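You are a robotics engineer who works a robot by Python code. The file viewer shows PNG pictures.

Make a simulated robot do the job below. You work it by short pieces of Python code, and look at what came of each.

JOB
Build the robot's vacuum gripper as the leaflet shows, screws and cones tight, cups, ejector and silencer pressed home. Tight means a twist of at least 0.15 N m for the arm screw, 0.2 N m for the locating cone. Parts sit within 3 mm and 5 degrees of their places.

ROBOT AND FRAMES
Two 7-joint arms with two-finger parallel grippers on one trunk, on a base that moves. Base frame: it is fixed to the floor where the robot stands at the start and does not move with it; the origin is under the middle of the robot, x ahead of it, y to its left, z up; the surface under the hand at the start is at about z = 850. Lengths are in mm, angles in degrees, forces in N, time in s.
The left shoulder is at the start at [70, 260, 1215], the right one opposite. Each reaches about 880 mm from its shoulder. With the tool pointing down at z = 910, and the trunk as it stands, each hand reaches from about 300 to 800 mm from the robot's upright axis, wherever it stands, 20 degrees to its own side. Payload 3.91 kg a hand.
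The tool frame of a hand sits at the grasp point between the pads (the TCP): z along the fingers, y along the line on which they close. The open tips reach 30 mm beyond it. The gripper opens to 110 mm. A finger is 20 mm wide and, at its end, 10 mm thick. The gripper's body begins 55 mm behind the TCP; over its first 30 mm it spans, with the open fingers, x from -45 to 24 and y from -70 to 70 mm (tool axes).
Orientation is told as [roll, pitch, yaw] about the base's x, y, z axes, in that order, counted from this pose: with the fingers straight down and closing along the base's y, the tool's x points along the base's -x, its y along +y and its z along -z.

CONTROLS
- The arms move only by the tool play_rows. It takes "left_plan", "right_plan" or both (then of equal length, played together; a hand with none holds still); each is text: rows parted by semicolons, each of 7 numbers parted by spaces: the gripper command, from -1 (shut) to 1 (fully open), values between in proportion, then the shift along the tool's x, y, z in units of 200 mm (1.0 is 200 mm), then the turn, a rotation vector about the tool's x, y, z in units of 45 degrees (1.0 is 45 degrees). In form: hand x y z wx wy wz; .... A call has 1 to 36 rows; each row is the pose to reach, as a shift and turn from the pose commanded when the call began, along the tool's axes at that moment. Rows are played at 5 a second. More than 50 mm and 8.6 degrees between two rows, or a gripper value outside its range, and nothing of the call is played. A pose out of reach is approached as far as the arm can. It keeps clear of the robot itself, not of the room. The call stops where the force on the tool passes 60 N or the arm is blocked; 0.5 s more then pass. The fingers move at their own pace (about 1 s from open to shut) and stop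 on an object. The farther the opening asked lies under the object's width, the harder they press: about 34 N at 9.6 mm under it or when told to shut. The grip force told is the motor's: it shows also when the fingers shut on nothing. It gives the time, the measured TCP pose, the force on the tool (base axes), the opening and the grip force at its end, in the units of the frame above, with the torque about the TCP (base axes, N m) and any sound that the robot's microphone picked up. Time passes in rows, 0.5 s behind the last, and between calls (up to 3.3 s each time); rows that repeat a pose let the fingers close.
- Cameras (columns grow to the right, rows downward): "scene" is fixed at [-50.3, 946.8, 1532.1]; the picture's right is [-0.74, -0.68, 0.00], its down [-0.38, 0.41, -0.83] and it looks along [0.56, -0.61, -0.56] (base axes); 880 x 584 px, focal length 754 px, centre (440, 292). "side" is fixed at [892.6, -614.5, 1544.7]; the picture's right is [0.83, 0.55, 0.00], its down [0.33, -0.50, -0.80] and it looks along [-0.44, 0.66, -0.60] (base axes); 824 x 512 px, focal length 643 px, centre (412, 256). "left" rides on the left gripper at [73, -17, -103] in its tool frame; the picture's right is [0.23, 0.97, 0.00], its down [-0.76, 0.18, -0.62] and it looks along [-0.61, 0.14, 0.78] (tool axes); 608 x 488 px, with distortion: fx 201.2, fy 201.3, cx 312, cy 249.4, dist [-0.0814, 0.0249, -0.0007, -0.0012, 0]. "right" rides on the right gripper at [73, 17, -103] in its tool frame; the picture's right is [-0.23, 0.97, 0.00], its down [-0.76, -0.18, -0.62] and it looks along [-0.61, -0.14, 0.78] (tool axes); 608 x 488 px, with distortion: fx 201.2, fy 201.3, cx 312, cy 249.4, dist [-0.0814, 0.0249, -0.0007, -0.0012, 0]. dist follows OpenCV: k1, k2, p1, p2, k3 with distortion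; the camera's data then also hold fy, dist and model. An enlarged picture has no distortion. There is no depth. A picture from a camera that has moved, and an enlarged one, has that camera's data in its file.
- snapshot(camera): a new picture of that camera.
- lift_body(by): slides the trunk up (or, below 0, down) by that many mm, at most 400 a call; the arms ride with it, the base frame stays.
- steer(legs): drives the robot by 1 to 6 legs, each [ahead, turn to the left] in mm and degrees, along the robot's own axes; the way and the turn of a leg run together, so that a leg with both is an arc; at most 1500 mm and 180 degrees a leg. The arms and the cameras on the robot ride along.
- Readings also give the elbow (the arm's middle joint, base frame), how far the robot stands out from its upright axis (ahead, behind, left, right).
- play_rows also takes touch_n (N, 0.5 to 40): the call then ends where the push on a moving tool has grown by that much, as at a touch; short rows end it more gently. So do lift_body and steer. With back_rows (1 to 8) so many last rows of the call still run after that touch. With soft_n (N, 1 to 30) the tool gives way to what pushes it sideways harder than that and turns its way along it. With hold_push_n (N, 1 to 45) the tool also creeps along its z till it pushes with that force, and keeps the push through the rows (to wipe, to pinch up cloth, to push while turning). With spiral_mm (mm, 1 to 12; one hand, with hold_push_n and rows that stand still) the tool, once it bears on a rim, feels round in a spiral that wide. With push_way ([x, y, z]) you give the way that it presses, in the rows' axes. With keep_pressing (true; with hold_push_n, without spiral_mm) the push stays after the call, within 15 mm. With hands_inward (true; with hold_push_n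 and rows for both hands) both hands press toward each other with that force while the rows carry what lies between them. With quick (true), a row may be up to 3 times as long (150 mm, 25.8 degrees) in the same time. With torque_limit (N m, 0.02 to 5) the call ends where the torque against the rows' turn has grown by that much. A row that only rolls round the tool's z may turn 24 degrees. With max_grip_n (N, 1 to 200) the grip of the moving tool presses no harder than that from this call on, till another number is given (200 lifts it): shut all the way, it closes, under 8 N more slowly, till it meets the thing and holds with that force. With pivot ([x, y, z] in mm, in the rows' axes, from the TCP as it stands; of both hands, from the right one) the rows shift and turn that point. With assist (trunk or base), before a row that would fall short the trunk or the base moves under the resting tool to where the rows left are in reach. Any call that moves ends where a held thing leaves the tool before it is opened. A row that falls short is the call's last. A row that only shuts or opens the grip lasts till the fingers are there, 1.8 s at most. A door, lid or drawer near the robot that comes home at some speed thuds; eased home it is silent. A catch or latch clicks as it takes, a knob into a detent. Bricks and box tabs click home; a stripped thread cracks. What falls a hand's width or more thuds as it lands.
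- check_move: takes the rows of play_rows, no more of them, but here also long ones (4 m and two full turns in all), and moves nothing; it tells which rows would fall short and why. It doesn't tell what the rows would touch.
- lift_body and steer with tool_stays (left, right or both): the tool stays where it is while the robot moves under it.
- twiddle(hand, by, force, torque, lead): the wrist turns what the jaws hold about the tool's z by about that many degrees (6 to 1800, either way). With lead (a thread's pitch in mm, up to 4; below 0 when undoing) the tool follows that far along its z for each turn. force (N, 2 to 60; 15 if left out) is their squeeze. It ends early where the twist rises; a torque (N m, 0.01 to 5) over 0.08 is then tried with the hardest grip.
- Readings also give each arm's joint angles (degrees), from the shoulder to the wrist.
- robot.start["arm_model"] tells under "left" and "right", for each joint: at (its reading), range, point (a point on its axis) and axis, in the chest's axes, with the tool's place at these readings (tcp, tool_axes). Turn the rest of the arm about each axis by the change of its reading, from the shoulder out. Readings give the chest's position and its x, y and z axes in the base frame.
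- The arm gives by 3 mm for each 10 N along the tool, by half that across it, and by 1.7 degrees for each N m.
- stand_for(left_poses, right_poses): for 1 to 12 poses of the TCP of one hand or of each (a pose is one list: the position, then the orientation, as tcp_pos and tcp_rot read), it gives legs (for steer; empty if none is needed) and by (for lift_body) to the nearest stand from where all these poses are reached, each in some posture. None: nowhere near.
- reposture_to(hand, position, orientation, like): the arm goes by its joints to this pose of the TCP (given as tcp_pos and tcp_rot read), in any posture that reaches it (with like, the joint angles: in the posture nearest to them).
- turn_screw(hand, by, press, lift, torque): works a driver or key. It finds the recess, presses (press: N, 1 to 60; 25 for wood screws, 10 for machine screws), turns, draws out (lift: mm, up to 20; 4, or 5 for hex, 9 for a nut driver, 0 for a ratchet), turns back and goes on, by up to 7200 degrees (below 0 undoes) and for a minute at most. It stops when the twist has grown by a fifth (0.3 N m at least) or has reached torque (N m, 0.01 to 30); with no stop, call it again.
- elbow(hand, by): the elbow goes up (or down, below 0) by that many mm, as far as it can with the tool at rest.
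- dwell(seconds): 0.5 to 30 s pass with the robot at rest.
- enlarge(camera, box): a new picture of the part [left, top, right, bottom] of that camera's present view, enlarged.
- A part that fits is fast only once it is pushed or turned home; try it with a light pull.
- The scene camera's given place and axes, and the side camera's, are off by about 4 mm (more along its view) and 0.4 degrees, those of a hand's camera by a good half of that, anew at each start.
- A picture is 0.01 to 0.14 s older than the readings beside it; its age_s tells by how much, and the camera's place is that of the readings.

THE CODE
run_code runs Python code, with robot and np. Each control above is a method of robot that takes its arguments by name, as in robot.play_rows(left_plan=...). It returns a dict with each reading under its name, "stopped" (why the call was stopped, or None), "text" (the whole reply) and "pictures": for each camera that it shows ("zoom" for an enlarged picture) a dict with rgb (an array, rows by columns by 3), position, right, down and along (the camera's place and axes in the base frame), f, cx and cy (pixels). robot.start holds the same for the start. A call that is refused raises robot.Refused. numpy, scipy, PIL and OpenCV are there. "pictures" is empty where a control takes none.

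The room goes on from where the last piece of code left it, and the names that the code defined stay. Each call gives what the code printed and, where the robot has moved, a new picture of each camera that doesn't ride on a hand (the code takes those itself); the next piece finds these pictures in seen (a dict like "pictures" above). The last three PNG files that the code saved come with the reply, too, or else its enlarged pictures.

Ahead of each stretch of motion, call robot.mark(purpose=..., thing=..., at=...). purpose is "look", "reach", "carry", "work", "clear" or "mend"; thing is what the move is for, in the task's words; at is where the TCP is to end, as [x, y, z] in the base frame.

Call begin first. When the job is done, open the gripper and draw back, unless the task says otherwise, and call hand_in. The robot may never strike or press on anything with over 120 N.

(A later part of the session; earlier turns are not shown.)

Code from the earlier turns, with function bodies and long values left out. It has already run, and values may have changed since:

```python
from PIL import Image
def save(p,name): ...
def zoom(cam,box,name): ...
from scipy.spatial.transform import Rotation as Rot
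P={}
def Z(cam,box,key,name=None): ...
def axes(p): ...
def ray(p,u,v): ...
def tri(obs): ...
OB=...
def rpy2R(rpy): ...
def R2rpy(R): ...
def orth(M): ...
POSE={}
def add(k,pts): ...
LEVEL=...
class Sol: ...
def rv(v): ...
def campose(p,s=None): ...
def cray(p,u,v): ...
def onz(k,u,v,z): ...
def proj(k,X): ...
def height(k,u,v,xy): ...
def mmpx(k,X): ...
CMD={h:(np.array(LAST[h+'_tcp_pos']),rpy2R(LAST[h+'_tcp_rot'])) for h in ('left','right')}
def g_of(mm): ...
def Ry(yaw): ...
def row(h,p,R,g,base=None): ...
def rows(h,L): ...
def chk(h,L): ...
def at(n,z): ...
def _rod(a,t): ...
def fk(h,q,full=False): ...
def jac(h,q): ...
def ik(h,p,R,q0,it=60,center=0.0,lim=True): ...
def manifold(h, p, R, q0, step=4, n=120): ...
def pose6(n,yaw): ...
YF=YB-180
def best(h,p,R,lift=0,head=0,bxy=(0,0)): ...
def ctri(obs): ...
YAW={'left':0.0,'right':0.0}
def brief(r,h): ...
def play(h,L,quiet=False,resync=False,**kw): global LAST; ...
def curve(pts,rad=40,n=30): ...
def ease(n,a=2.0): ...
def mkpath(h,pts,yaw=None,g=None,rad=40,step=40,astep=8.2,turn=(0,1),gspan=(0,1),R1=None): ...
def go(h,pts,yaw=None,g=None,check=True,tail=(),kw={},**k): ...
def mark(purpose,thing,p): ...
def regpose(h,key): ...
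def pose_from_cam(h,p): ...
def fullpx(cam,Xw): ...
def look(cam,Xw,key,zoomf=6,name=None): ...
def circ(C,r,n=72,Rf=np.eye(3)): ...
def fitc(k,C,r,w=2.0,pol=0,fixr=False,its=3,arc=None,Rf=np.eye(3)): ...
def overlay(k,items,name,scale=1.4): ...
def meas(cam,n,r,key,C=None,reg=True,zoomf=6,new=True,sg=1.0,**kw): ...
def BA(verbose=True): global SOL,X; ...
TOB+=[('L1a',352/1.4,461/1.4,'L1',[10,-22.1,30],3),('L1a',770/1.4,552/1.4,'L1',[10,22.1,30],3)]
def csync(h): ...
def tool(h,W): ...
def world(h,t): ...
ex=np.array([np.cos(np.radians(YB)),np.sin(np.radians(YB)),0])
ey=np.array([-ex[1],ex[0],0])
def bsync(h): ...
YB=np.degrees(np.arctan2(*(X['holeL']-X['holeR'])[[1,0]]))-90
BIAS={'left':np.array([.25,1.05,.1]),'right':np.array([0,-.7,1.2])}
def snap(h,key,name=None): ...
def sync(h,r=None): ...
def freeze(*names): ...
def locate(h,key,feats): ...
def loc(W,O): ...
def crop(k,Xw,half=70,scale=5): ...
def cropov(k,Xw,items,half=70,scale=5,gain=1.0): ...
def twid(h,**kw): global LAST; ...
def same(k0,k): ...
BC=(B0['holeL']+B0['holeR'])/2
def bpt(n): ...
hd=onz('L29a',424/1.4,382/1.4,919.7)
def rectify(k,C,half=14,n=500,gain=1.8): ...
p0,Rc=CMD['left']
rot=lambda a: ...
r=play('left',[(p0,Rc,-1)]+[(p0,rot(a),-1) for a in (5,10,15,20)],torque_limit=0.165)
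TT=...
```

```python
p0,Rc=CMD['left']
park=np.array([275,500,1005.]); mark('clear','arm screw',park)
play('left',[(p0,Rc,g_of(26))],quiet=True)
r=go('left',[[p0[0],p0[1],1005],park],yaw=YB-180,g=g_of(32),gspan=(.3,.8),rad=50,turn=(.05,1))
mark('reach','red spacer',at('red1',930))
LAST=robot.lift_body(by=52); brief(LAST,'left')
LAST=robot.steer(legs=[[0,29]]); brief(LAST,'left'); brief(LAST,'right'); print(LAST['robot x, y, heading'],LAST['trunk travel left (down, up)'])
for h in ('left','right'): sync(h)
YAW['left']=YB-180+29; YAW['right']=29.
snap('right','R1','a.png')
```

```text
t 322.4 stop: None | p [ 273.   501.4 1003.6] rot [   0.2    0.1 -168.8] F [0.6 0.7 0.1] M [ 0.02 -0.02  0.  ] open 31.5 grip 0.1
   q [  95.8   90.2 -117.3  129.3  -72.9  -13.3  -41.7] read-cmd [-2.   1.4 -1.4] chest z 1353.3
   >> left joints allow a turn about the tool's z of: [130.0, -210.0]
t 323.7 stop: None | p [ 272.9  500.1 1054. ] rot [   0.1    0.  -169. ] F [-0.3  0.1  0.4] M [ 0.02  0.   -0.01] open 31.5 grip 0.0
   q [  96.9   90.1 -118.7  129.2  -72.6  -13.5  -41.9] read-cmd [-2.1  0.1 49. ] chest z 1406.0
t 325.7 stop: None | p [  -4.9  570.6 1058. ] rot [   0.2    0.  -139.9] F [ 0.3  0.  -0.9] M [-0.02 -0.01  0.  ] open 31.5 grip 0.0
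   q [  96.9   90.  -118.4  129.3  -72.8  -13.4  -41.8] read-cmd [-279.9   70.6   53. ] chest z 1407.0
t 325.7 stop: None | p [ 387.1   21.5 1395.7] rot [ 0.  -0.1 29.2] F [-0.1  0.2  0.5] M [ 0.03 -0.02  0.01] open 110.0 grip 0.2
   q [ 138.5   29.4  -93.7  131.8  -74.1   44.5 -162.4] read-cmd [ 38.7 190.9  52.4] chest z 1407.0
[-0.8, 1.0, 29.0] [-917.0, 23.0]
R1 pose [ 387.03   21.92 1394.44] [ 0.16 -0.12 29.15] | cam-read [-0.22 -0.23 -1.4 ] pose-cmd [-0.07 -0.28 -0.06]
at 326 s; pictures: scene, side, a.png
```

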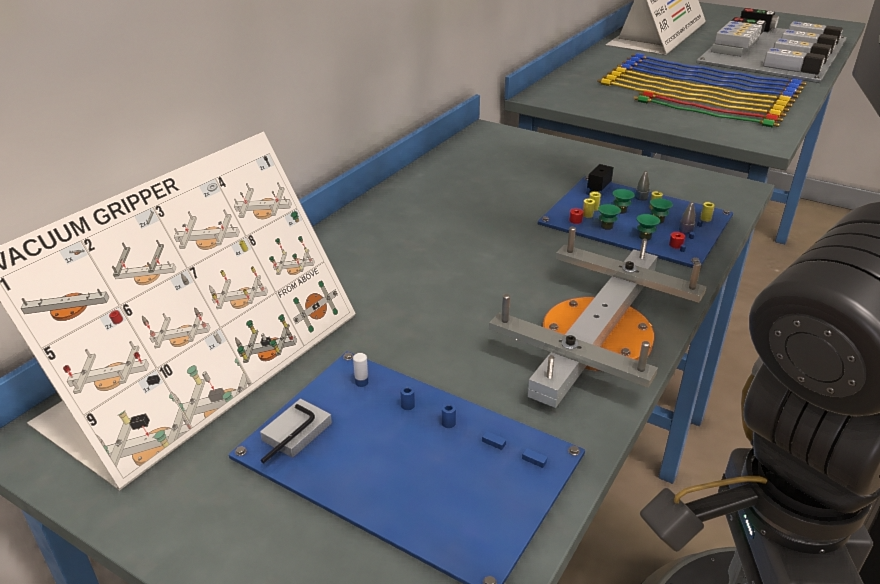

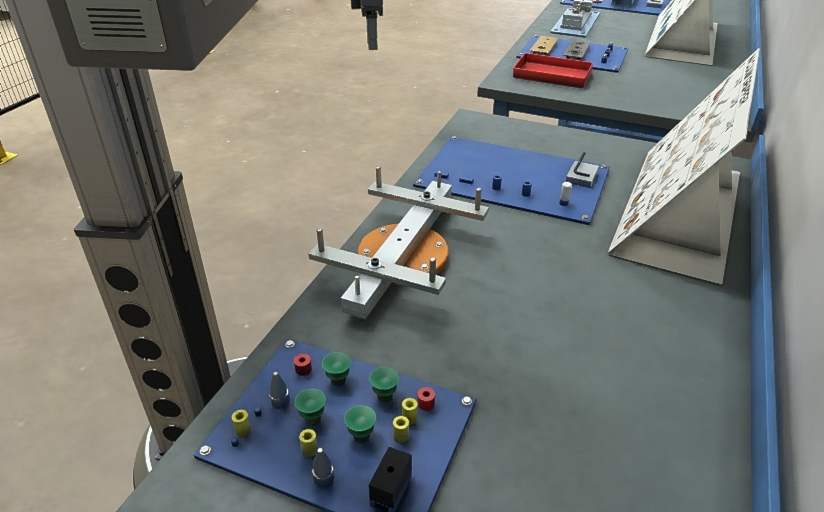

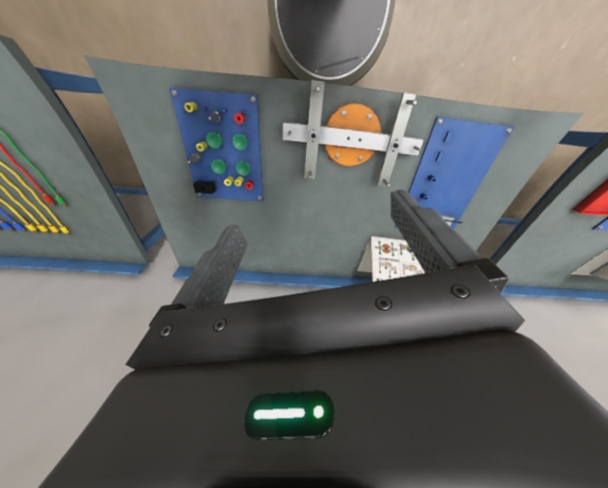

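```python
# drop the two sightings taken while the beam may already have been turning
for n in list(OB): OB[n]=[o for o in OB[n] if not o[0].startswith('L27')]
for n in ('ejL','ejR','studL','studR'): SOL.X[n]=bpt(n)
for s,a in (('L',1),('R',-1)):
    for t,b in (('n',-1),('f',1)): SOL.X['p'+s+t]=bpt(BC+110*a*ey+98*b*ex)+[0,0,54]
X=SOL.X
tiles=[]
for n,rr,pol in (('ejL',4.35,1),('ejR',4.35,1),('studL',2.7,0),('studR',2.7,0),('pLn',3.6,0),('pLf',3.6,0),('pRn',3.6,0),('pRf',3.6,0)):
    col=[]
    for cam in ('scene','side','right'):
        k=f'M_{cam}_{n}'; look(cam,X[n],k,6)
        col.append(cropov(k,X[n],[circ(X[n],rr,12)],25 if cam!='right' else 25,3,1.2))
    tiles.append(np.vstack(col))
Image.fromarray(np.hstack(tiles)).save('a.png')
look('right',[500,-200,880],'R1t',5,'b.png')
Z('right',[160,215,280,315],'rf0');P['rf0']['pose']='R1';Z('right',[370,180,490,280],'rf1');P['rf1']['pose']='R1'
Image.fromarray(np.hstack([P['rf0']['rgb'],P['rf1']['rgb']])).save('c.png')
```

```text
at 326 s; pictures: a.png, b.png, c.png
```

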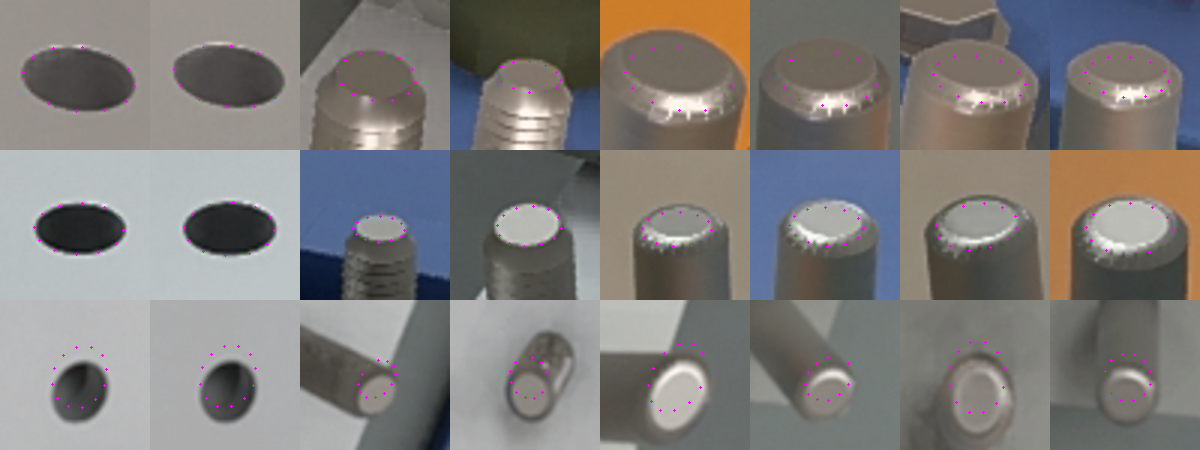

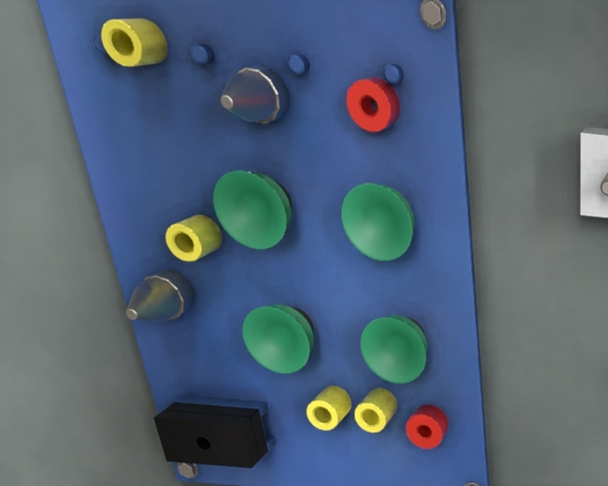

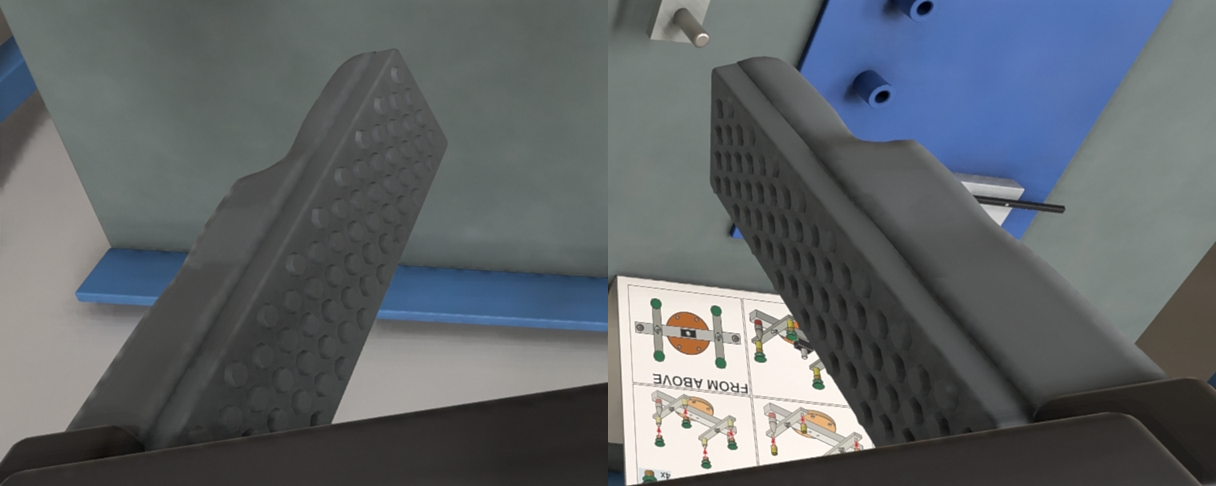

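```python
def tilepx(k,Xw,x,y,half=25,scale=3):
    u,v=proj(k,Xw); return int(u)-half+(x+.5)/scale-.5,int(v)-half+(y+.5)/scale-.5
rd={'scene':[(79,79),(79,77),(74,73),(76,74),(75,62),(77,63),(76,64),(75,64)],'side':[(79,79),(81,78),(81,78),(77,75),(77,72),(79,69),(80,69),(83,69)],'right':[(79,92),(78,92),(76,96),(77,95),(78,95),(78,95),(76,89),(76,95)]}
for i,n in enumerate(('ejL','ejR','studL','studR','pLn','pLf','pRn','pRf')):
    OB[n]=[(f'M_{cam}_{n}',*tilepx(f'M_{cam}_{n}',X[n],*rd[cam][i]),0.6) for cam in rd]
LEVEL+=[['pLn','pLf','pRn','pRf'],['studL','studR','studL_old','studR_old'],['ejL','ejR','ejL_old'],['cone1','cone2']]
TOB+=[('rf0',398,48,'R1',[10,-55,30],3),('rf0',448,143,'R1',[-10,-55,30],3),('rf1',104,67,'R1',[10,55,30],3),('rf1',104,186,'R1',[-10,55,30],3)]
add('R1t',dict(boltR1=(432,13),cone1=(226,102),cone2=(131,314),ej=(203,443)))
BA(False)
for n,rr in (('red1',12),('red2',12),('yel1',9.7),('yel2',9.7),('yel3',9.7),('yel4',9.7),('cup1',20),('cup2',20),('cup3',20),('cup4',20)):
    OB[n]=[o for o in OB[n] if o[0] not in ('s3','d1','r2')]
    for cam in ('scene','side'):
        meas(cam,n,rr,f'M_{cam}_{n}',w=1.5,sg=1.0)
    meas('right',n,rr,'R1t',new=False,w=2,sg=1.0); meas('right',n,rr,'r2',new=False,w=2,sg=1.0)
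BA()
for n in ('ejL','ejR','studL','studR','pLn','pLf','pRn','pRf','red1','red2','cone1','cone2','yel1','yel2','yel3','yel4','cup1','cup2','cup3','cup4','ej'): print(n,X[n],SOL.sd[n])
```

```text
red1 M_scene_red1 [ 413.99 -172.59  877.32] d [ 0.   -0.88] r 12.10 e 0.11
red1 M_side_red1 [ 413.54 -172.07  877.32] d [-0.45 -0.36] r 11.66 e 0.06
red1 R1t [ 414.27 -172.11  877.32] d [ 0.28 -0.4 ] r 12.01 e 0.12
red1 r2 [ 414.37 -172.12  877.32] d [ 0.39 -0.41] r 11.94 e 0.11
red2 M_scene_red2 [ 592.89 -127.13  877.31] d [ 0.16 -0.2 ] r 12.09 e 0.11
red2 M_side_red2 [ 592.65 -126.76  877.31] d [-0.08  0.16] r 11.63 e 0.04
red2 R1t [ 592.94 -127.02  877.31] d [ 0.21 -0.1 ] r 11.97 e 0.16
red2 r2 [ 593.01 -126.81  877.31] d [0.28 0.12] r 12.01 e 0.20
yel1 M_scene_yel1 [ 419.84 -296.77  887.26] d [ 0.08 -0.94] r 10.08 e 0.12
yel1 M_side_yel1 [ 419.58 -296.38  887.26] d [-0.18 -0.56] r 9.98 e 0.04
yel1 R1t [ 420.15 -296.3   887.26] d [ 0.4  -0.47] r 10.01 e 0.13
yel1 r2 [ 420.09 -296.24  887.26] d [ 0.34 -0.41] r 10.03 e 0.12
yel2 M_scene_yel2 [ 511.73 -272.02  887.25] d [ 0.34 -0.93] r 10.09 e 0.13
yel2 M_side_yel2 [ 511.5  -271.76  887.25] d [ 0.11 -0.68] r 9.98 e 0.04
yel2 R1t [ 511.98 -271.64  887.25] d [ 0.6  -0.56] r 10.05 e 0.12
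yel2 r2 [ 512.02 -271.68  887.25] d [ 0.63 -0.59] r 9.99 e 0.17
yel3 M_scene_yel3 [ 595.85 -191.01  887.26] d [ 0.31 -0.51] r 10.14 e 0.11
yel3 M_side_yel3 [ 595.64 -190.87  887.26] d [ 0.1  -0.37] r 9.99 e 0.05
yel3 R1t [ 595.76 -190.56  887.26] d [ 0.22 -0.07] r 10.13 e 0.13
yel3 r2 [ 595.91 -190.66  887.26] d [ 0.37 -0.16] r 10.05 e 0.17
yel4 M_scene_yel4 [ 588.75 -160.39  887.25] d [ 0.17 -0.55] r 10.08 e 0.10
yel4 M_side_yel4 [ 588.53 -160.3   887.25] d [-0.05 -0.46] r 9.97 e 0.04
yel4 R1t [ 588.68 -160.16  887.25] d [ 0.1  -0.32] r 10.06 e 0.13
yel4 r2 [ 589.07 -160.1   887.25] d [ 0.49 -0.26] r 10.05 e 0.16
cup1 M_scene_cup1 [ 467.83 -160.64  893.62] d [ 0.02 -0.24] r 19.99 e 0.06
cup1 M_side_cup1 [ 467.66 -160.45  893.62] d [-0.16 -0.05] r 19.93 e 0.03
cup1 R1t [ 467.88 -160.11  893.62] d [0.07 0.29] r 20.04 e 0.12
cup1 r2 [ 467.92 -160.35  893.62] d [0.11 0.05] r 19.92 e 0.16
cup2 M_scene_cup2 [ 538.45 -146.85  893.64] d [0.06 0.16] r 19.97 e 0.07
cup2 M_side_cup2 [ 538.29 -146.76  893.64] d [-0.1   0.25] r 19.95 e 0.03
cup2 R1t [ 538.45 -146.51  893.64] d [0.06 0.49] r 20.01 e 0.09
cup2 r2 [ 538.61 -146.66  893.64] d [0.22 0.35] r 19.94 e 0.17
cup3 M_scene_cup3 [ 481.48 -231.22  893.62] d [-0.04  0.06] r 19.91 e 0.08
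cup3 M_side_cup3 [ 481.29 -231.06  893.62] d [-0.24  0.22] r 19.94 e 0.03
cup3 R1t [ 481.71 -230.83  893.62] d [0.18 0.45] r 20.01 e 0.09
cup3 r2 [ 481.72 -230.97  893.62] d [0.2  0.31] r 20.01 e 0.17
cup4 M_scene_cup4 [ 552.11 -217.47  893.63] d [ 0.03 -0.12] r 19.98 e 0.08
cup4 M_side_cup4 [ 551.93 -217.41  893.63] d [-0.15 -0.06] r 19.96 e 0.03
cup4 R1t [ 552.14 -217.13  893.63] d [0.06 0.21] r 20.01 e 0.15
cup4 r2 [ 552.15 -217.3   893.63] d [0.07 0.05] r 20.03 e 0.19
cost 76.6 n 740 fing [-0.31  0.76 -0.47]
scene [ 4.46 -0.76  1.92 -0.04 -0.05 -0.02] +- [0.81 0.94 0.89 0.04 0.04 0.04]
side [-0.78  0.02  0.78 -0.14  0.09 -0.17] +- [0.89 0.92 1.03 0.04 0.04 0.04]
left [ 2.26  0.12  0.96 -0.33 -0.12 -0.14] +- [0.25 0.55 0.69 0.09 0.06 0.05]
right [-0.65 -2.32  3.93  0.09 -0.12  0.05] +- [0.38 0.59 0.78 0.11 0.1  0.09]
L6 [ 0.68  0.16 -0.03 -0.06 -0.02 -0.1 ]
L8 [ 0.78 -0.23 -0.25  0.06  0.01  0.1 ]
L9 [ 0.41 -0.    0.05  0.   -0.02 -0.02]
R1 [ 0.13 -0.01 -0.31 -0.1   0.07 -0.04]
left0 [ 0.07  0.06  0.15  0.07 -0.02 -0.04]
right0 [-0.32 -1.09  0.48 -0.02 -0.08 -0.02]
big: [('pRn', 'M_right_pRn', [-0.2, 2.8]), ('tool', 'sf', [-2.5, -1.2])]
ejL [373.35 151.04 897.69] [0.24 0.26 0.83]
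ejR [379.22 119.79 897.7 ] [0.25 0.26 0.83]
studL [345.06 304.21 931.67] [0.27 0.27 0.82]
studR [407.98 -33.55 931.68] [0.28 0.3  0.82]
pLn [260.09 225.47 952.81] [0.27 0.3  0.82]
pLf [452.78 261.18 952.82] [0.25 0.26 0.82]
pRn [300.42   9.36 952.79] [0.28 0.3  0.82]
pRf [493.06  45.21 952.83] [0.26 0.28 0.82]
red1 [ 413.85 -172.09  877.46] [0.34 0.37 0.85]
red2 [ 592.73 -126.88  877.46] [0.38 0.4  0.86]
cone1 [ 426.75 -233.67  913.5 ] [0.49 0.53 0.91]
cone2 [ 551.94 -292.35  913.49] [0.55 0.57 0.91]
yel1 [ 419.75 -296.4   887.41] [0.42 0.45 0.86]
yel2 [ 511.63 -271.79  887.4 ] [0.42 0.43 0.86]
yel3 [ 595.71 -190.88  887.39] [0.41 0.42 0.86]
yel4 [ 588.62 -160.33  887.39] [0.4  0.41 0.86]
cup1 [ 467.74 -160.44  893.72] [0.36 0.39 0.85]
cup2 [ 538.36 -146.77  893.72] [0.37 0.39 0.85]
cup3 [ 481.41 -231.06  893.72] [0.39 0.41 0.85]
cup4 [ 552.   -217.4   893.72] [0.41 0.42 0.85]
ej [ 629.66 -261.24  901.32] [0.58 0.58 0.98]
at 326 s; pictures: 389_zoom.png, 390_zoom.png, 391_zoom.png
```

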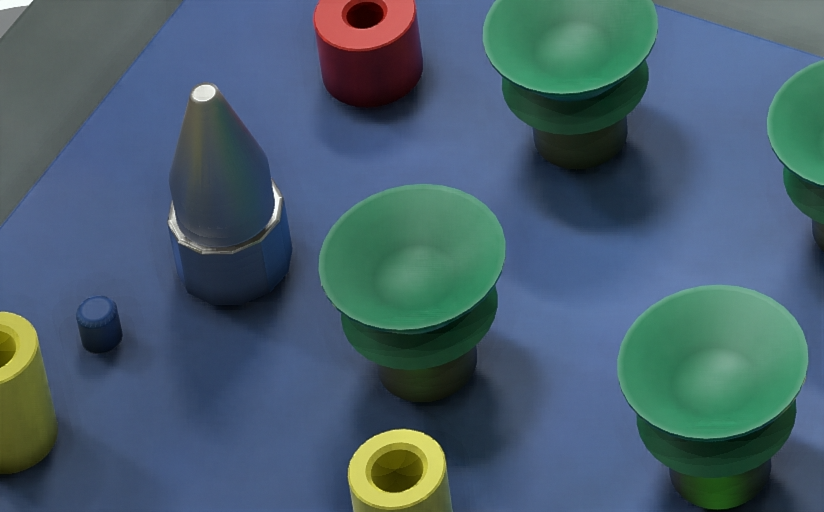

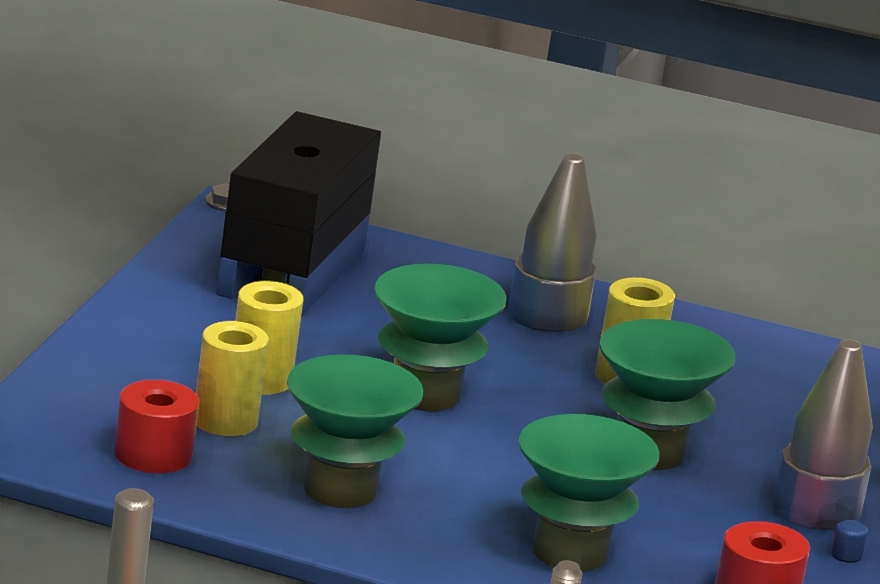

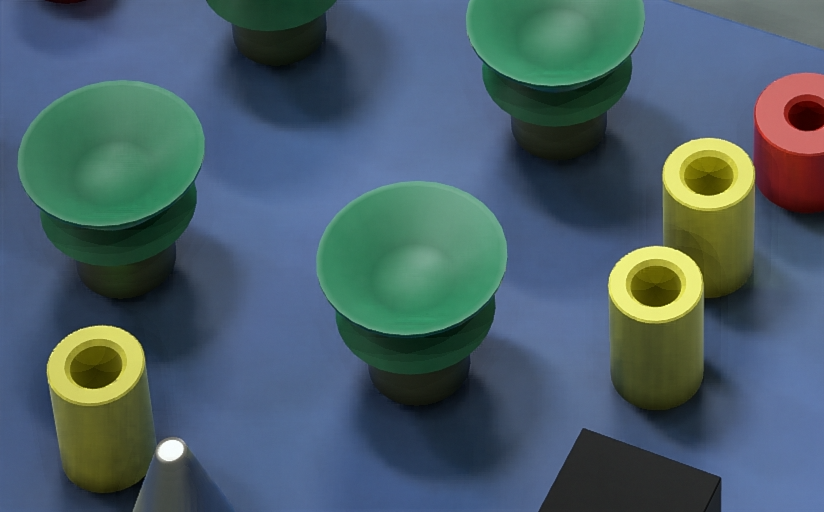

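```python
ZT=857.7
pegs=[onz('R1t',u,v,866) for u,v in ((201,54),(298,64),(393,74))]+[onz('d1',130,310,866)]; print(pegs)
OBST={n:(X[n].copy(),{'red':12,'con':13,'yel':10,'cup':20}[n[:3]]) for n in ('red1','red2','cone1','cone2','yel1','yel2','yel3','yel4','cup1','cup2','cup3','cup4')}
for i,p in enumerate(pegs): OBST['peg%d'%i]=(p,4)
for i,d in enumerate((-14,0,14)): OBST['ej%d'%i]=(X['ej']+d*ey,19 if d else 14)
def clearance(n,yaw,opening,ztip,gone=()):
    c=X[n]; R=Ry(yaw); m=(99,None)
    for k,(p,rr) in OBST.items():
        if k==n or k in gone or k[:2]==n or p[2]<ztip-2: continue
        t=(p-c)@R; th=10 if p[2]<ztip+22 else 14
        dx=max(abs(t[0])-10,0); dy=max(opening/2-abs(t[1]),abs(t[1])-opening/2-th,0)
        d=np.hypot(dx,dy)-rr
        if d<m[0]: m=(d,k)
    return m
order=[('red1',34,864),('red2',34,864),('cone1',36,861),('cone2',36,861),('yel1',30,868),('yel2',30,868),('yel4',30,868),('yel3',30,868),('cup1',50,872),('cup2',50,872),('cup3',50,872),('cup4',50,872)]
gone=[]
ys=np.arange(-200,-79,15); print('      ',ys)
for n,o,z in order:
    print(n,[int(clearance(n,y,o,z,gone)[0]) for y in ys]); gone.append(n)
```

```text
[array([ 416.9 , -265.18,  866.  ]), array([ 406.91, -213.8 ,  866.  ]), array([ 397.11, -162.91,  866.  ]), array([ 427.14, -316.64,  866.  ])]
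       [-200 -185 -170 -155 -140 -125 -110  -95  -80]
red1 [10, 7, 3, -1, -4, -4, -4, -4, -1]
red2 [-8, -7, -8, -2, 4, 9, 10, 5, 5]
cone1 [0, 0, 1, -4, -4, -4, -2, 2, 2]
cone2 [21, 21, 16, 8, 2, 2, 2, 2, 7]
yel1 [0, -4, -4, -4, -4, -1, 2, 7, 11]
yel2 [12, 5, 0, 0, 1, 0, 2, 8, 15]
yel4 [-2, -5, -3, -4, -4, 0, 2, 2, 1]
yel3 [4, 11, 15, 16, 15, 15, 10, 3, 0]
cup1 [17, 15, 16, 15, 17, 23, 17, 15, 16]
cup2 [17, 15, 16, 15, 17, 23, 31, 39, 46]
cup3 [31, 39, 46, 40, 32, 24, 17, 15, 16]
cup4 [55, 48, 39, 30, 23, 21, 22, 21, 25]
at 326 s; pictures: none, as the robot has not moved
```

```python
h='right'; bsync(h)
hov=at('red1',925); mark('reach','red spacer',at('red1',895))
r=go(h,[[hov[0]+10,hov[1],1100],hov],yaw=-185,g=g_of(35),rad=130,turn=(0,.9),gspan=(0,.7))
snap(h,'R2','a.png')
def locate(h,key,feats,ba=True):
    for i,(n,rr,pol) in enumerate(feats): meas(h,n,rr,f'{key}_{n}',pol=pol,sg=.5 if rr<6 else 1.0,w=2.5 if rr>4 else 1.8)
    BA(False); print('   ->',SOL.pose[key][1],R2rpy(SOL.pose[key][0]),'minus cmd',SOL.pose[key][1]-CMD[h][0],'minus read',SOL.pose[key][1]-POSE[key]['read'])
locate(h,'R2',[('red1',12,0),('cup1',20,0),('cup3',20,0)])
print(tool(h,X['red1']))
overlay('R2_red1',[circ(X['red1'],12,36)],'b.png')
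```

```text
Traceback (most recent call last):
  File "code69", line 4, in <module>
    r=go(h,[[hov[0]+10,hov[1],1100],hov],yaw=-185,g=g_of(35),rad=130,turn=(0,.9),gspan=(0,.7))
  File "code20", line 51, in go
    if 'every row' not in t: raise RuntimeError(t)
                             ^^^^^^^^^^^^^^^^^^^^^
RuntimeError: right hand would fall short: row 7, 8, 9, 10, 11, 12, 13, 14, 15, 16, 17, 18, 19, 20, 21, 22, 23, 24, 25, 26, 27, 28, 29, 30, 31 (row 7: joint 3, 4 at its end (1 is at the shoulder); short by 13.0 mm and 5.0 degrees; another posture of the arm reaches the last pose; with assist the robot looks for a place from which the rows are in reach)
at 326 s; pictures: scene, side
```

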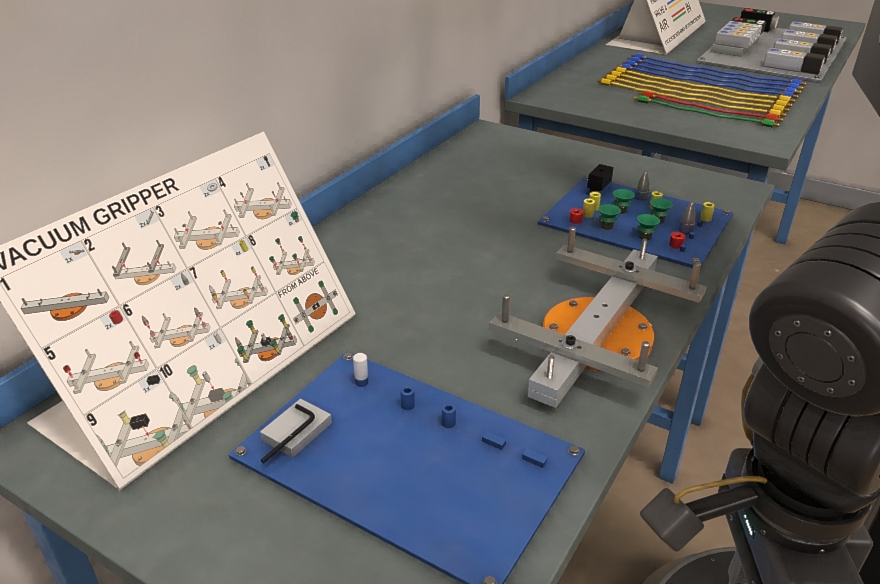

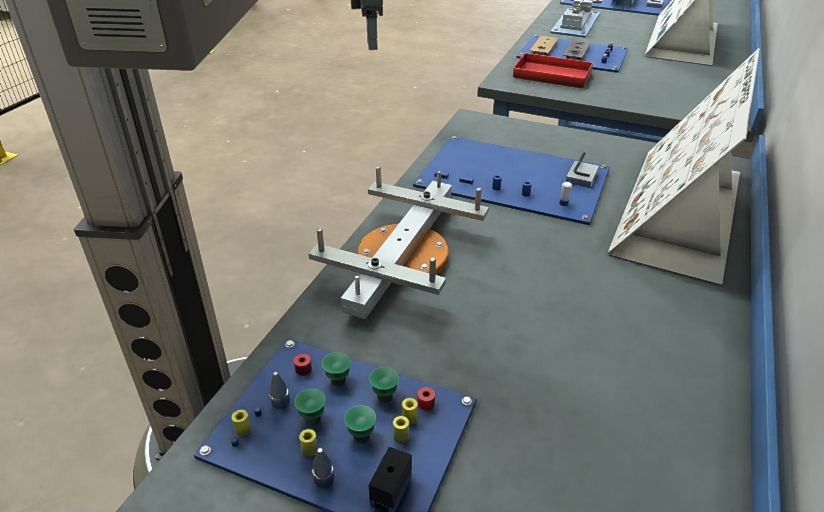

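```python
def locate(h,key,feats):
    for i,(n,rr,pol) in enumerate(feats): meas(h,n,rr,f'{key}_{n}',pol=pol,sg=.5 if rr<6 else 1.0,w=2.5 if rr>4 else 1.8)
    BA(False); print('   ->',SOL.pose[key][1],R2rpy(SOL.pose[key][0]),'minus cmd',SOL.pose[key][1]-CMD[h][0],'minus read',SOL.pose[key][1]-POSE[key]['read'])
ok=None
for via in ([480,-30,1200],[530,-50,1200],[570,-60,1200]):
    pts=[via,[hov[0]+10,hov[1],1000],hov]
    L,_=mkpath(h,pts,-185,g_of(35),rad=[150,70],turn=(0,.92),gspan=(0,.7)); t=chk(h,L); print(via,len(L),t[:200])
    if 'every row' in t: ok=pts; break
if ok:
    mark('reach','red spacer',at('red1',895))
    r=go(h,ok,yaw=-185,g=g_of(35),rad=[150,70],turn=(0,.92),gspan=(0,.7))
    snap(h,'R2','a.png')
    locate(h,'R2',[('red1',12,0),('cup1',20,0),('cup3',20,0)])
    print(tool(h,X['red1']))
    overlay('R2_red1',[circ(X['red1'],12,36)],'b.png')
```

```text
[480, -30, 1200] 31 right hand would fall short: row 24 (row 24: joint 5, 7 at its end (1 is at the shoulder); short by 10.0 mm and 190.0 degrees; another posture of the arm reaches the last pose; with assist the robot l
[530, -50, 1200] 31 right hand would fall short: row 24 (row 24: joint 7 at its end (1 is at the shoulder); short by 11.0 mm and 194.0 degrees; another posture of the arm reaches the last pose; with assist the robot look
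[570, -60, 1200] 31 right hand would fall short: row 24 (row 24: joint 7 at its end (1 is at the shoulder); short by 11.0 mm and 197.0 degrees; another posture of the arm reaches the last pose; with assist the robot look
at 326 s; pictures: scene, side
```

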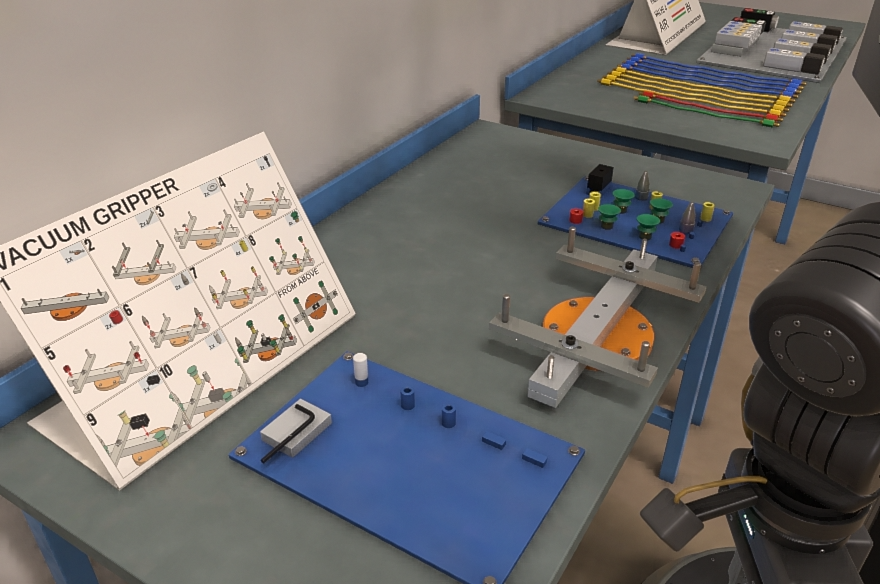

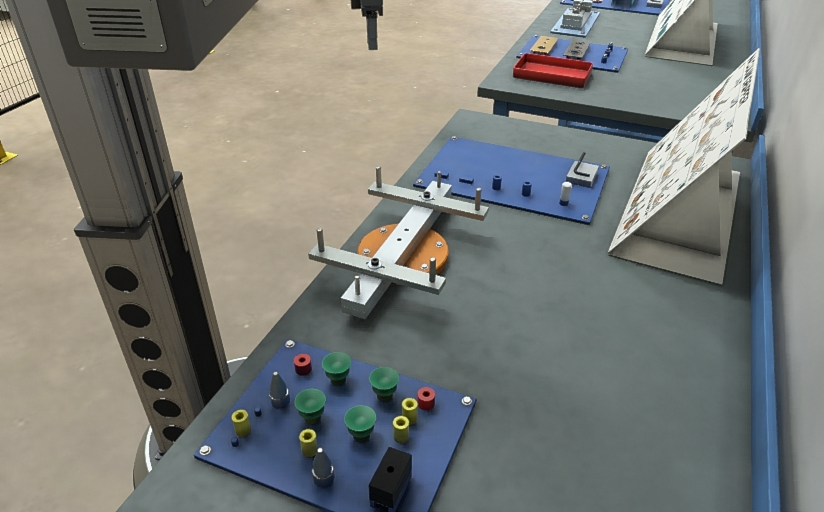

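```python
def rows(h,L):
    p0,Rc=CMD[h]; out=[]; prev=np.zeros(3)
    for p,R,g in L:
        s=Rc.T@(np.array(p)-p0)/200; w=Rot.from_matrix(Rc.T@R).as_rotvec(degrees=True); n=np.linalg.norm(w)
        if n>1e-6:
            alt=w*(1-360/n)
            if np.linalg.norm(alt-prev)<np.linalg.norm(w-prev): w=alt
        prev=w; out.append(' '.join('%.5f'%v for v in [g,*s,*(w/45)]))
    return '; '.join(out)
pts=[[500,-40,1200],[hov[0]+10,hov[1],1000],hov]
mark('reach','red spacer',at('red1',895))
r=go(h,pts,yaw=-185,g=g_of(35),rad=[150,70],turn=(0,.92),gspan=(0,.7))
snap(h,'R2','a.png')
locate(h,'R2',[('red1',12,0),('cup1',20,0),('cup3',20,0)])
print(tool(h,X['red1']))
overlay('R2_red1',[circ(X['red1'],12,36)],'b.png')
```

```text
t 332.2 stop: None | p [ 412.7 -172.   925.7] rot [  0.2  -0.1 174.9] F [ 1.2  0.8 -0.2] M [-0.03  0.01 -0.03] open 35.7 grip 0.1
   q [  69.6   56.6 -122.7  126.3  -52.4  -36.8    4.5] read-cmd [-1.15  0.09  0.7 ] chest z 1405.9
   >> right joints allow a turn about the tool's z of: [170.0, -170.0]
R2 pose [ 412.79 -170.93  924.6 ] [  0.22  -0.01 174.75] | cam-read [ 0.31  1.92 -0.85] pose-cmd [-1.05  1.16 -0.4 ]
red1 R2_red1 [ 415.11 -170.85  877.46] d [1.26 1.24] r 11.86 e 0.03
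cup1 R2_cup1 [ 468.6  -159.23  893.72] d [0.86 1.21] r 19.84 e 0.03
cup3 R2_cup3 [ 482.06 -229.35  893.72] d [0.65 1.71] r 19.85 e 0.04
   -> [ 412.29 -171.89  925.17] [  0.27  -0.03 174.74] minus cmd [-1.56  0.2   0.17] minus read [-0.41  0.11 -0.53]
[ 1.8  -0.4  47.82]
at 332 s; pictures: scene, side, a.png, b.png
```

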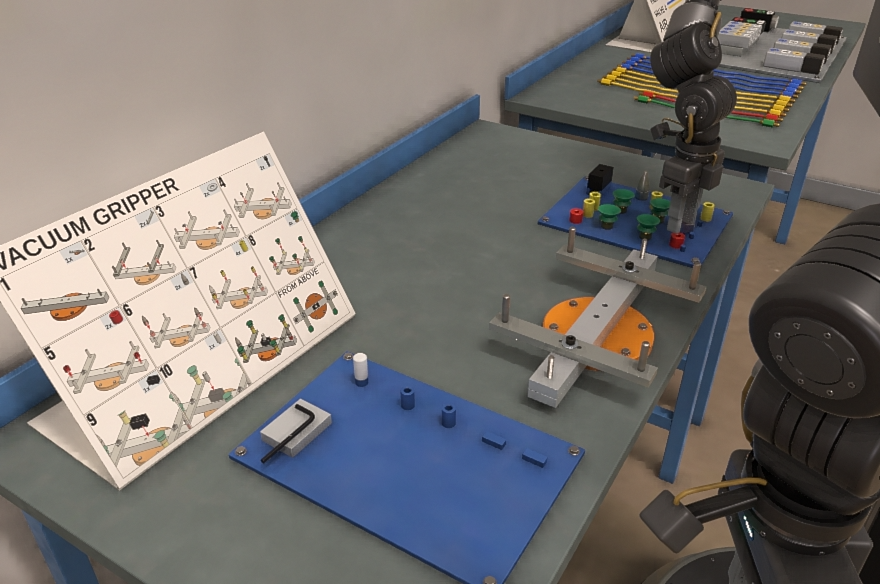

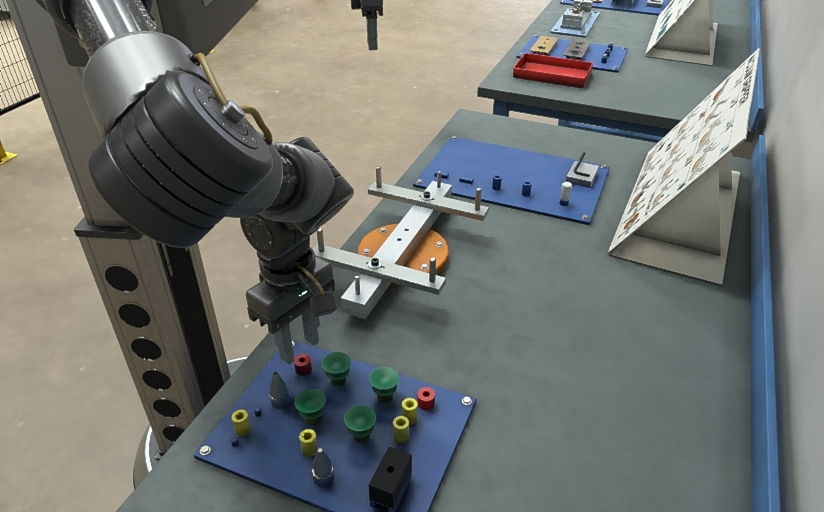

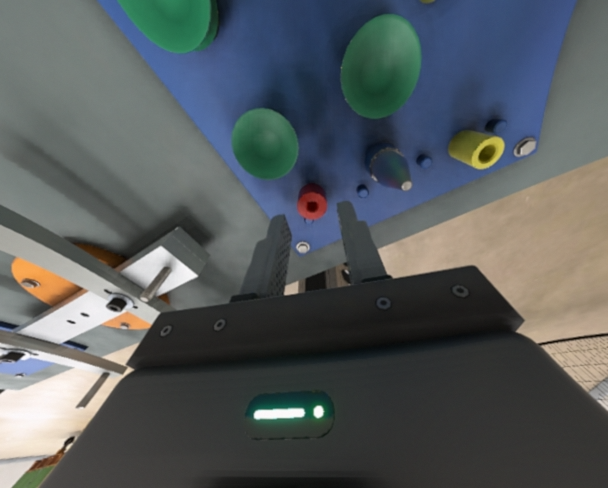

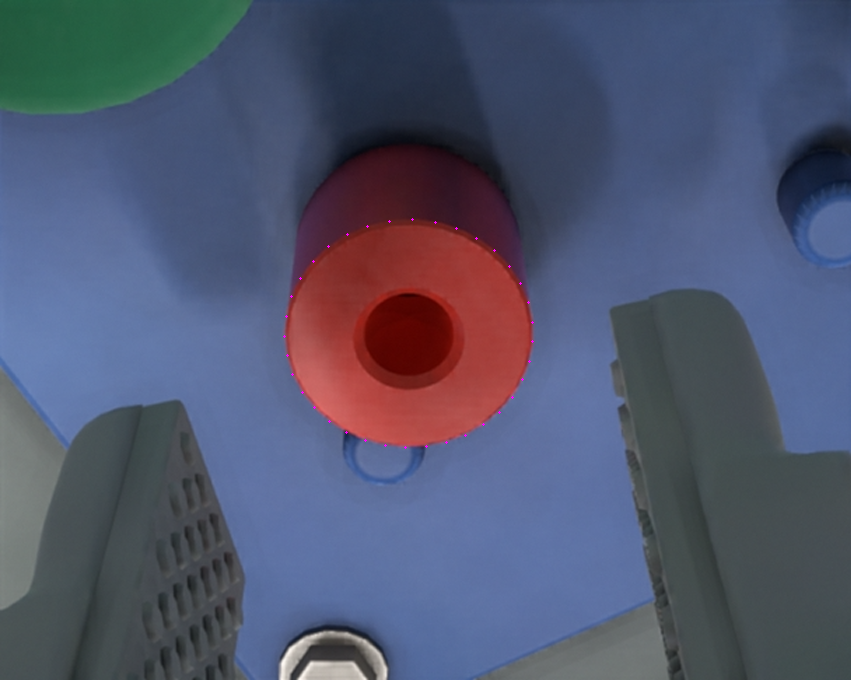

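```python
TOB+=[('R2_red1',181/1.4,400/1.4,'R2',[10,-17.85,30],3),('R2_red1',244/1.4,580/1.4,'R2',[-10,-17.85,30],4),('R2_red1',610/1.4,308/1.4,'R2',[10,17.85,30],3)]
BIAS['right']=np.array([0.2,-0.3,0.9])
locate(h,'R2',[('yel1',10,0),('cone1',2.3,-1),('studR',2.7,0),('ejR',4.35,1)])
print(SOL.mount['right'][1],SOL.fing,tool(h,X['red1']))
bsync(h); Rt=Ry(-185); tg=at('red1',895); g=g_of(35)
mark('reach','red spacer',tg)
r=go(h,[tg],yaw=-185,step=16,tail=[(tg,Rt,-1)])
snap(h,'R3')
locate(h,'R3',[('cup1',20,0),('cup3',20,0),('cone1',2.3,-1)])
c,rr=meas(h,'w',12,'R3a',C=X['red1'],reg=False,w=1.5); c2,r2=meas(h,'w',5.3,'R3a',C=c,new=False,reg=False,w=.6); print(tool(h,c),tool(h,c2))
overlay('R3a',[circ(c,rr,36),circ(c2,r2,20)],'a.png')
```

```text
yel1 R2_yel1 [ 419.71 -295.72  887.32] d [-0.2   0.42] r 9.95 e 0.02
cone1 R2_cone1 [ 426.46 -233.16  913.41] d [-0.44  0.26] r 2.45 e 0.02
studR R2_studR [408.11 -33.11 931.6 ] d [0.03 0.25] r 2.69 e 0.02
ejR R2_ejR [379.96 120.07 897.63] d [0.66 0.13] r 4.36 e 0.06
   -> [ 412.25 -171.94  925.28] [  0.3   -0.11 174.83] minus cmd [-1.59  0.15  0.28] minus read [-0.45  0.06 -0.42]
[ 72.68  16.37 -98.45] [-0.32  0.85 -0.47] [ 1.88 -0.41 47.91]
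t 333.7 stop: None | p [ 413.8 -171.9  895.4] rot [ -0.1   0.3 175.3] F [-0.1  0.  -0.6] M [-0.02 -0.03 -0.03] open 21.2 grip 34.0
   q [  65.    55.8 -122.1  121.1  -46.9  -37.5   -1.8] read-cmd [-0.25  0.05  0.4 ] chest z 1405.9
   >> right joints allow a turn about the tool's z of: [170.0, -170.0]
R3 pose [ 413.93 -171.35  894.32] [ -0.02   0.25 175.3 ] | cam-read [ 0.89  1.12 -1.51] pose-cmd [-0.12  0.6  -0.68]
cup1 R3_cup1 [ 467.31 -160.16  893.64] d [-0.58  0.04] r 19.74 e 0.04
cup3 R3_cup3 [ 480.75 -229.88  893.64] d [-0.8  0.8] r 19.77 e 0.09
cone1 R3_cone1 [ 426.56 -232.36  913.52] d [-0.11  0.88] r 2.42 e 0.03
   -> [ 414.41 -171.68  894.93] [  0.     0.31 175.33] minus cmd [ 0.37  0.27 -0.07] minus read [ 0.61  0.22 -0.47]
w R3a [ 413.71 -171.56  877.35] d [-0.21  0.34] r 11.66 e 0.10
w R3a [ 413.5  -171.6   877.35] d [-0.21 -0.03] r 5.17 e 0.08
[-0.81 -0.06 17.57] [-1.01 -0.01 17.57]
at 334 s; pictures: scene, side, a.png
```

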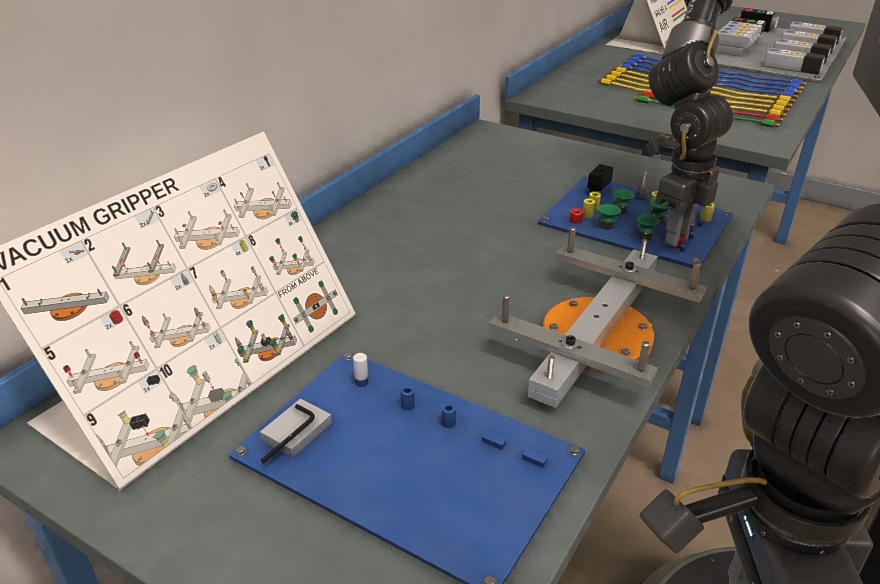

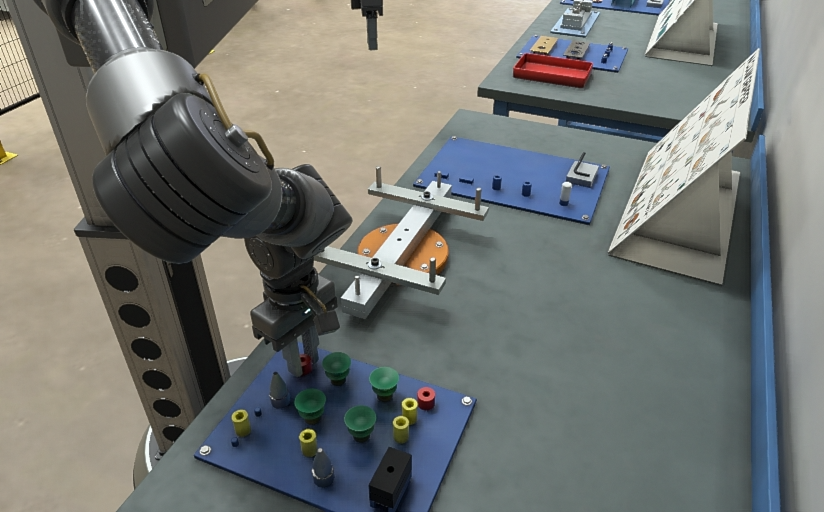

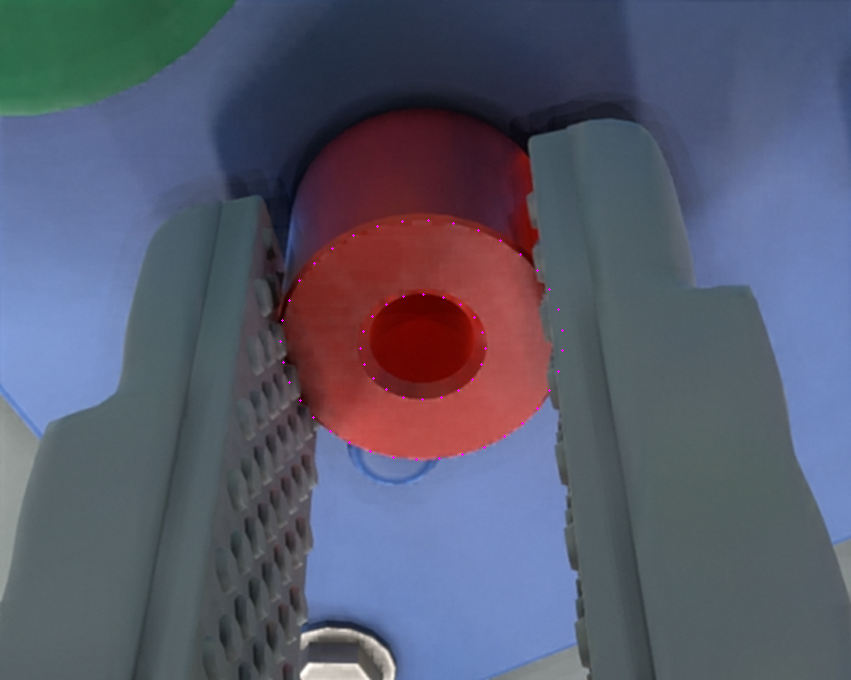

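```python
inh=np.array([-0.85,-0.03,17.57]); freeze('red1'); bot=inh+[0,0,20]
bsync(h); p0=CMD[h][0]
hov=X['studR']+[0,0,9]-Rt@bot
mark('carry','red spacer',hov-[0,0,43])
r=go(h,[[p0[0],p0[1],hov[2]+12],hov+[0,0,12],hov],yaw=-185,rad=[50,20],step=30)
snap(h,'R4')
locate(h,'R4',[('ejR',4.35,1),('ejL',4.35,1),('pRf',3.6,0),('cup1',20,0)])
print('spacer bottom - stud',world(h,bot)-X['studR'])
look(h,world(h,bot),'R4a',6); overlay('R4a',[circ(world(h,inh),11.8,36),circ(X['studR'],2.7,16),circ(X['studR']-[0,0,34],4,16)],'a.png')
overlay('R4_pRf',[circ(X['pRf'],3.6,24)],'b.png',1)
```

```text
t 336.2 stop: None | p [411.4 -35.1 980.1] rot [ -0.4  -0.3 174.8] F [ 0.  -0.8  0. ] M [0.02 0.01 0.02] open 21.5 grip 34.0
   q [  80.6   32.9 -119.5  127.5  -65.4  -26.9   35. ] read-cmd [ 2.63 -1.73  1.89] chest z 1407.4
   >> right joints allow a turn about the tool's z of: [130.0, -210.0]
R4 pose [410.91 -34.83 978.54] [ -0.37  -0.38 174.78] | cam-read [-1.17  0.19 -3.1 ] pose-cmd [ 2.14 -1.46  0.33]
ejR R4_ejR [380.79 120.06 897.63] d [1.5  0.05] r 4.39 e 0.04
ejL R4_ejL [374.89 151.48 897.64] d [1.52 0.22] r 4.37 e 0.05
pRf R4_pRf [494.74  45.25 952.76] d [ 1.68 -0.19] r 3.47 e 0.07
cup1 R4_cup1 [ 469.38 -159.14  893.61] d [1.6  1.06] r 19.91 e 0.05
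   -> [409.47 -35.03 979.  ] [ -0.28  -0.31 174.76] minus cmd [ 0.71 -1.66  0.79] minus read [-1.93  0.07 -1.1 ]
spacer bottom - stud [ 0.46 -1.47  9.95]
at 336 s; pictures: scene, side, a.png, b.png
```

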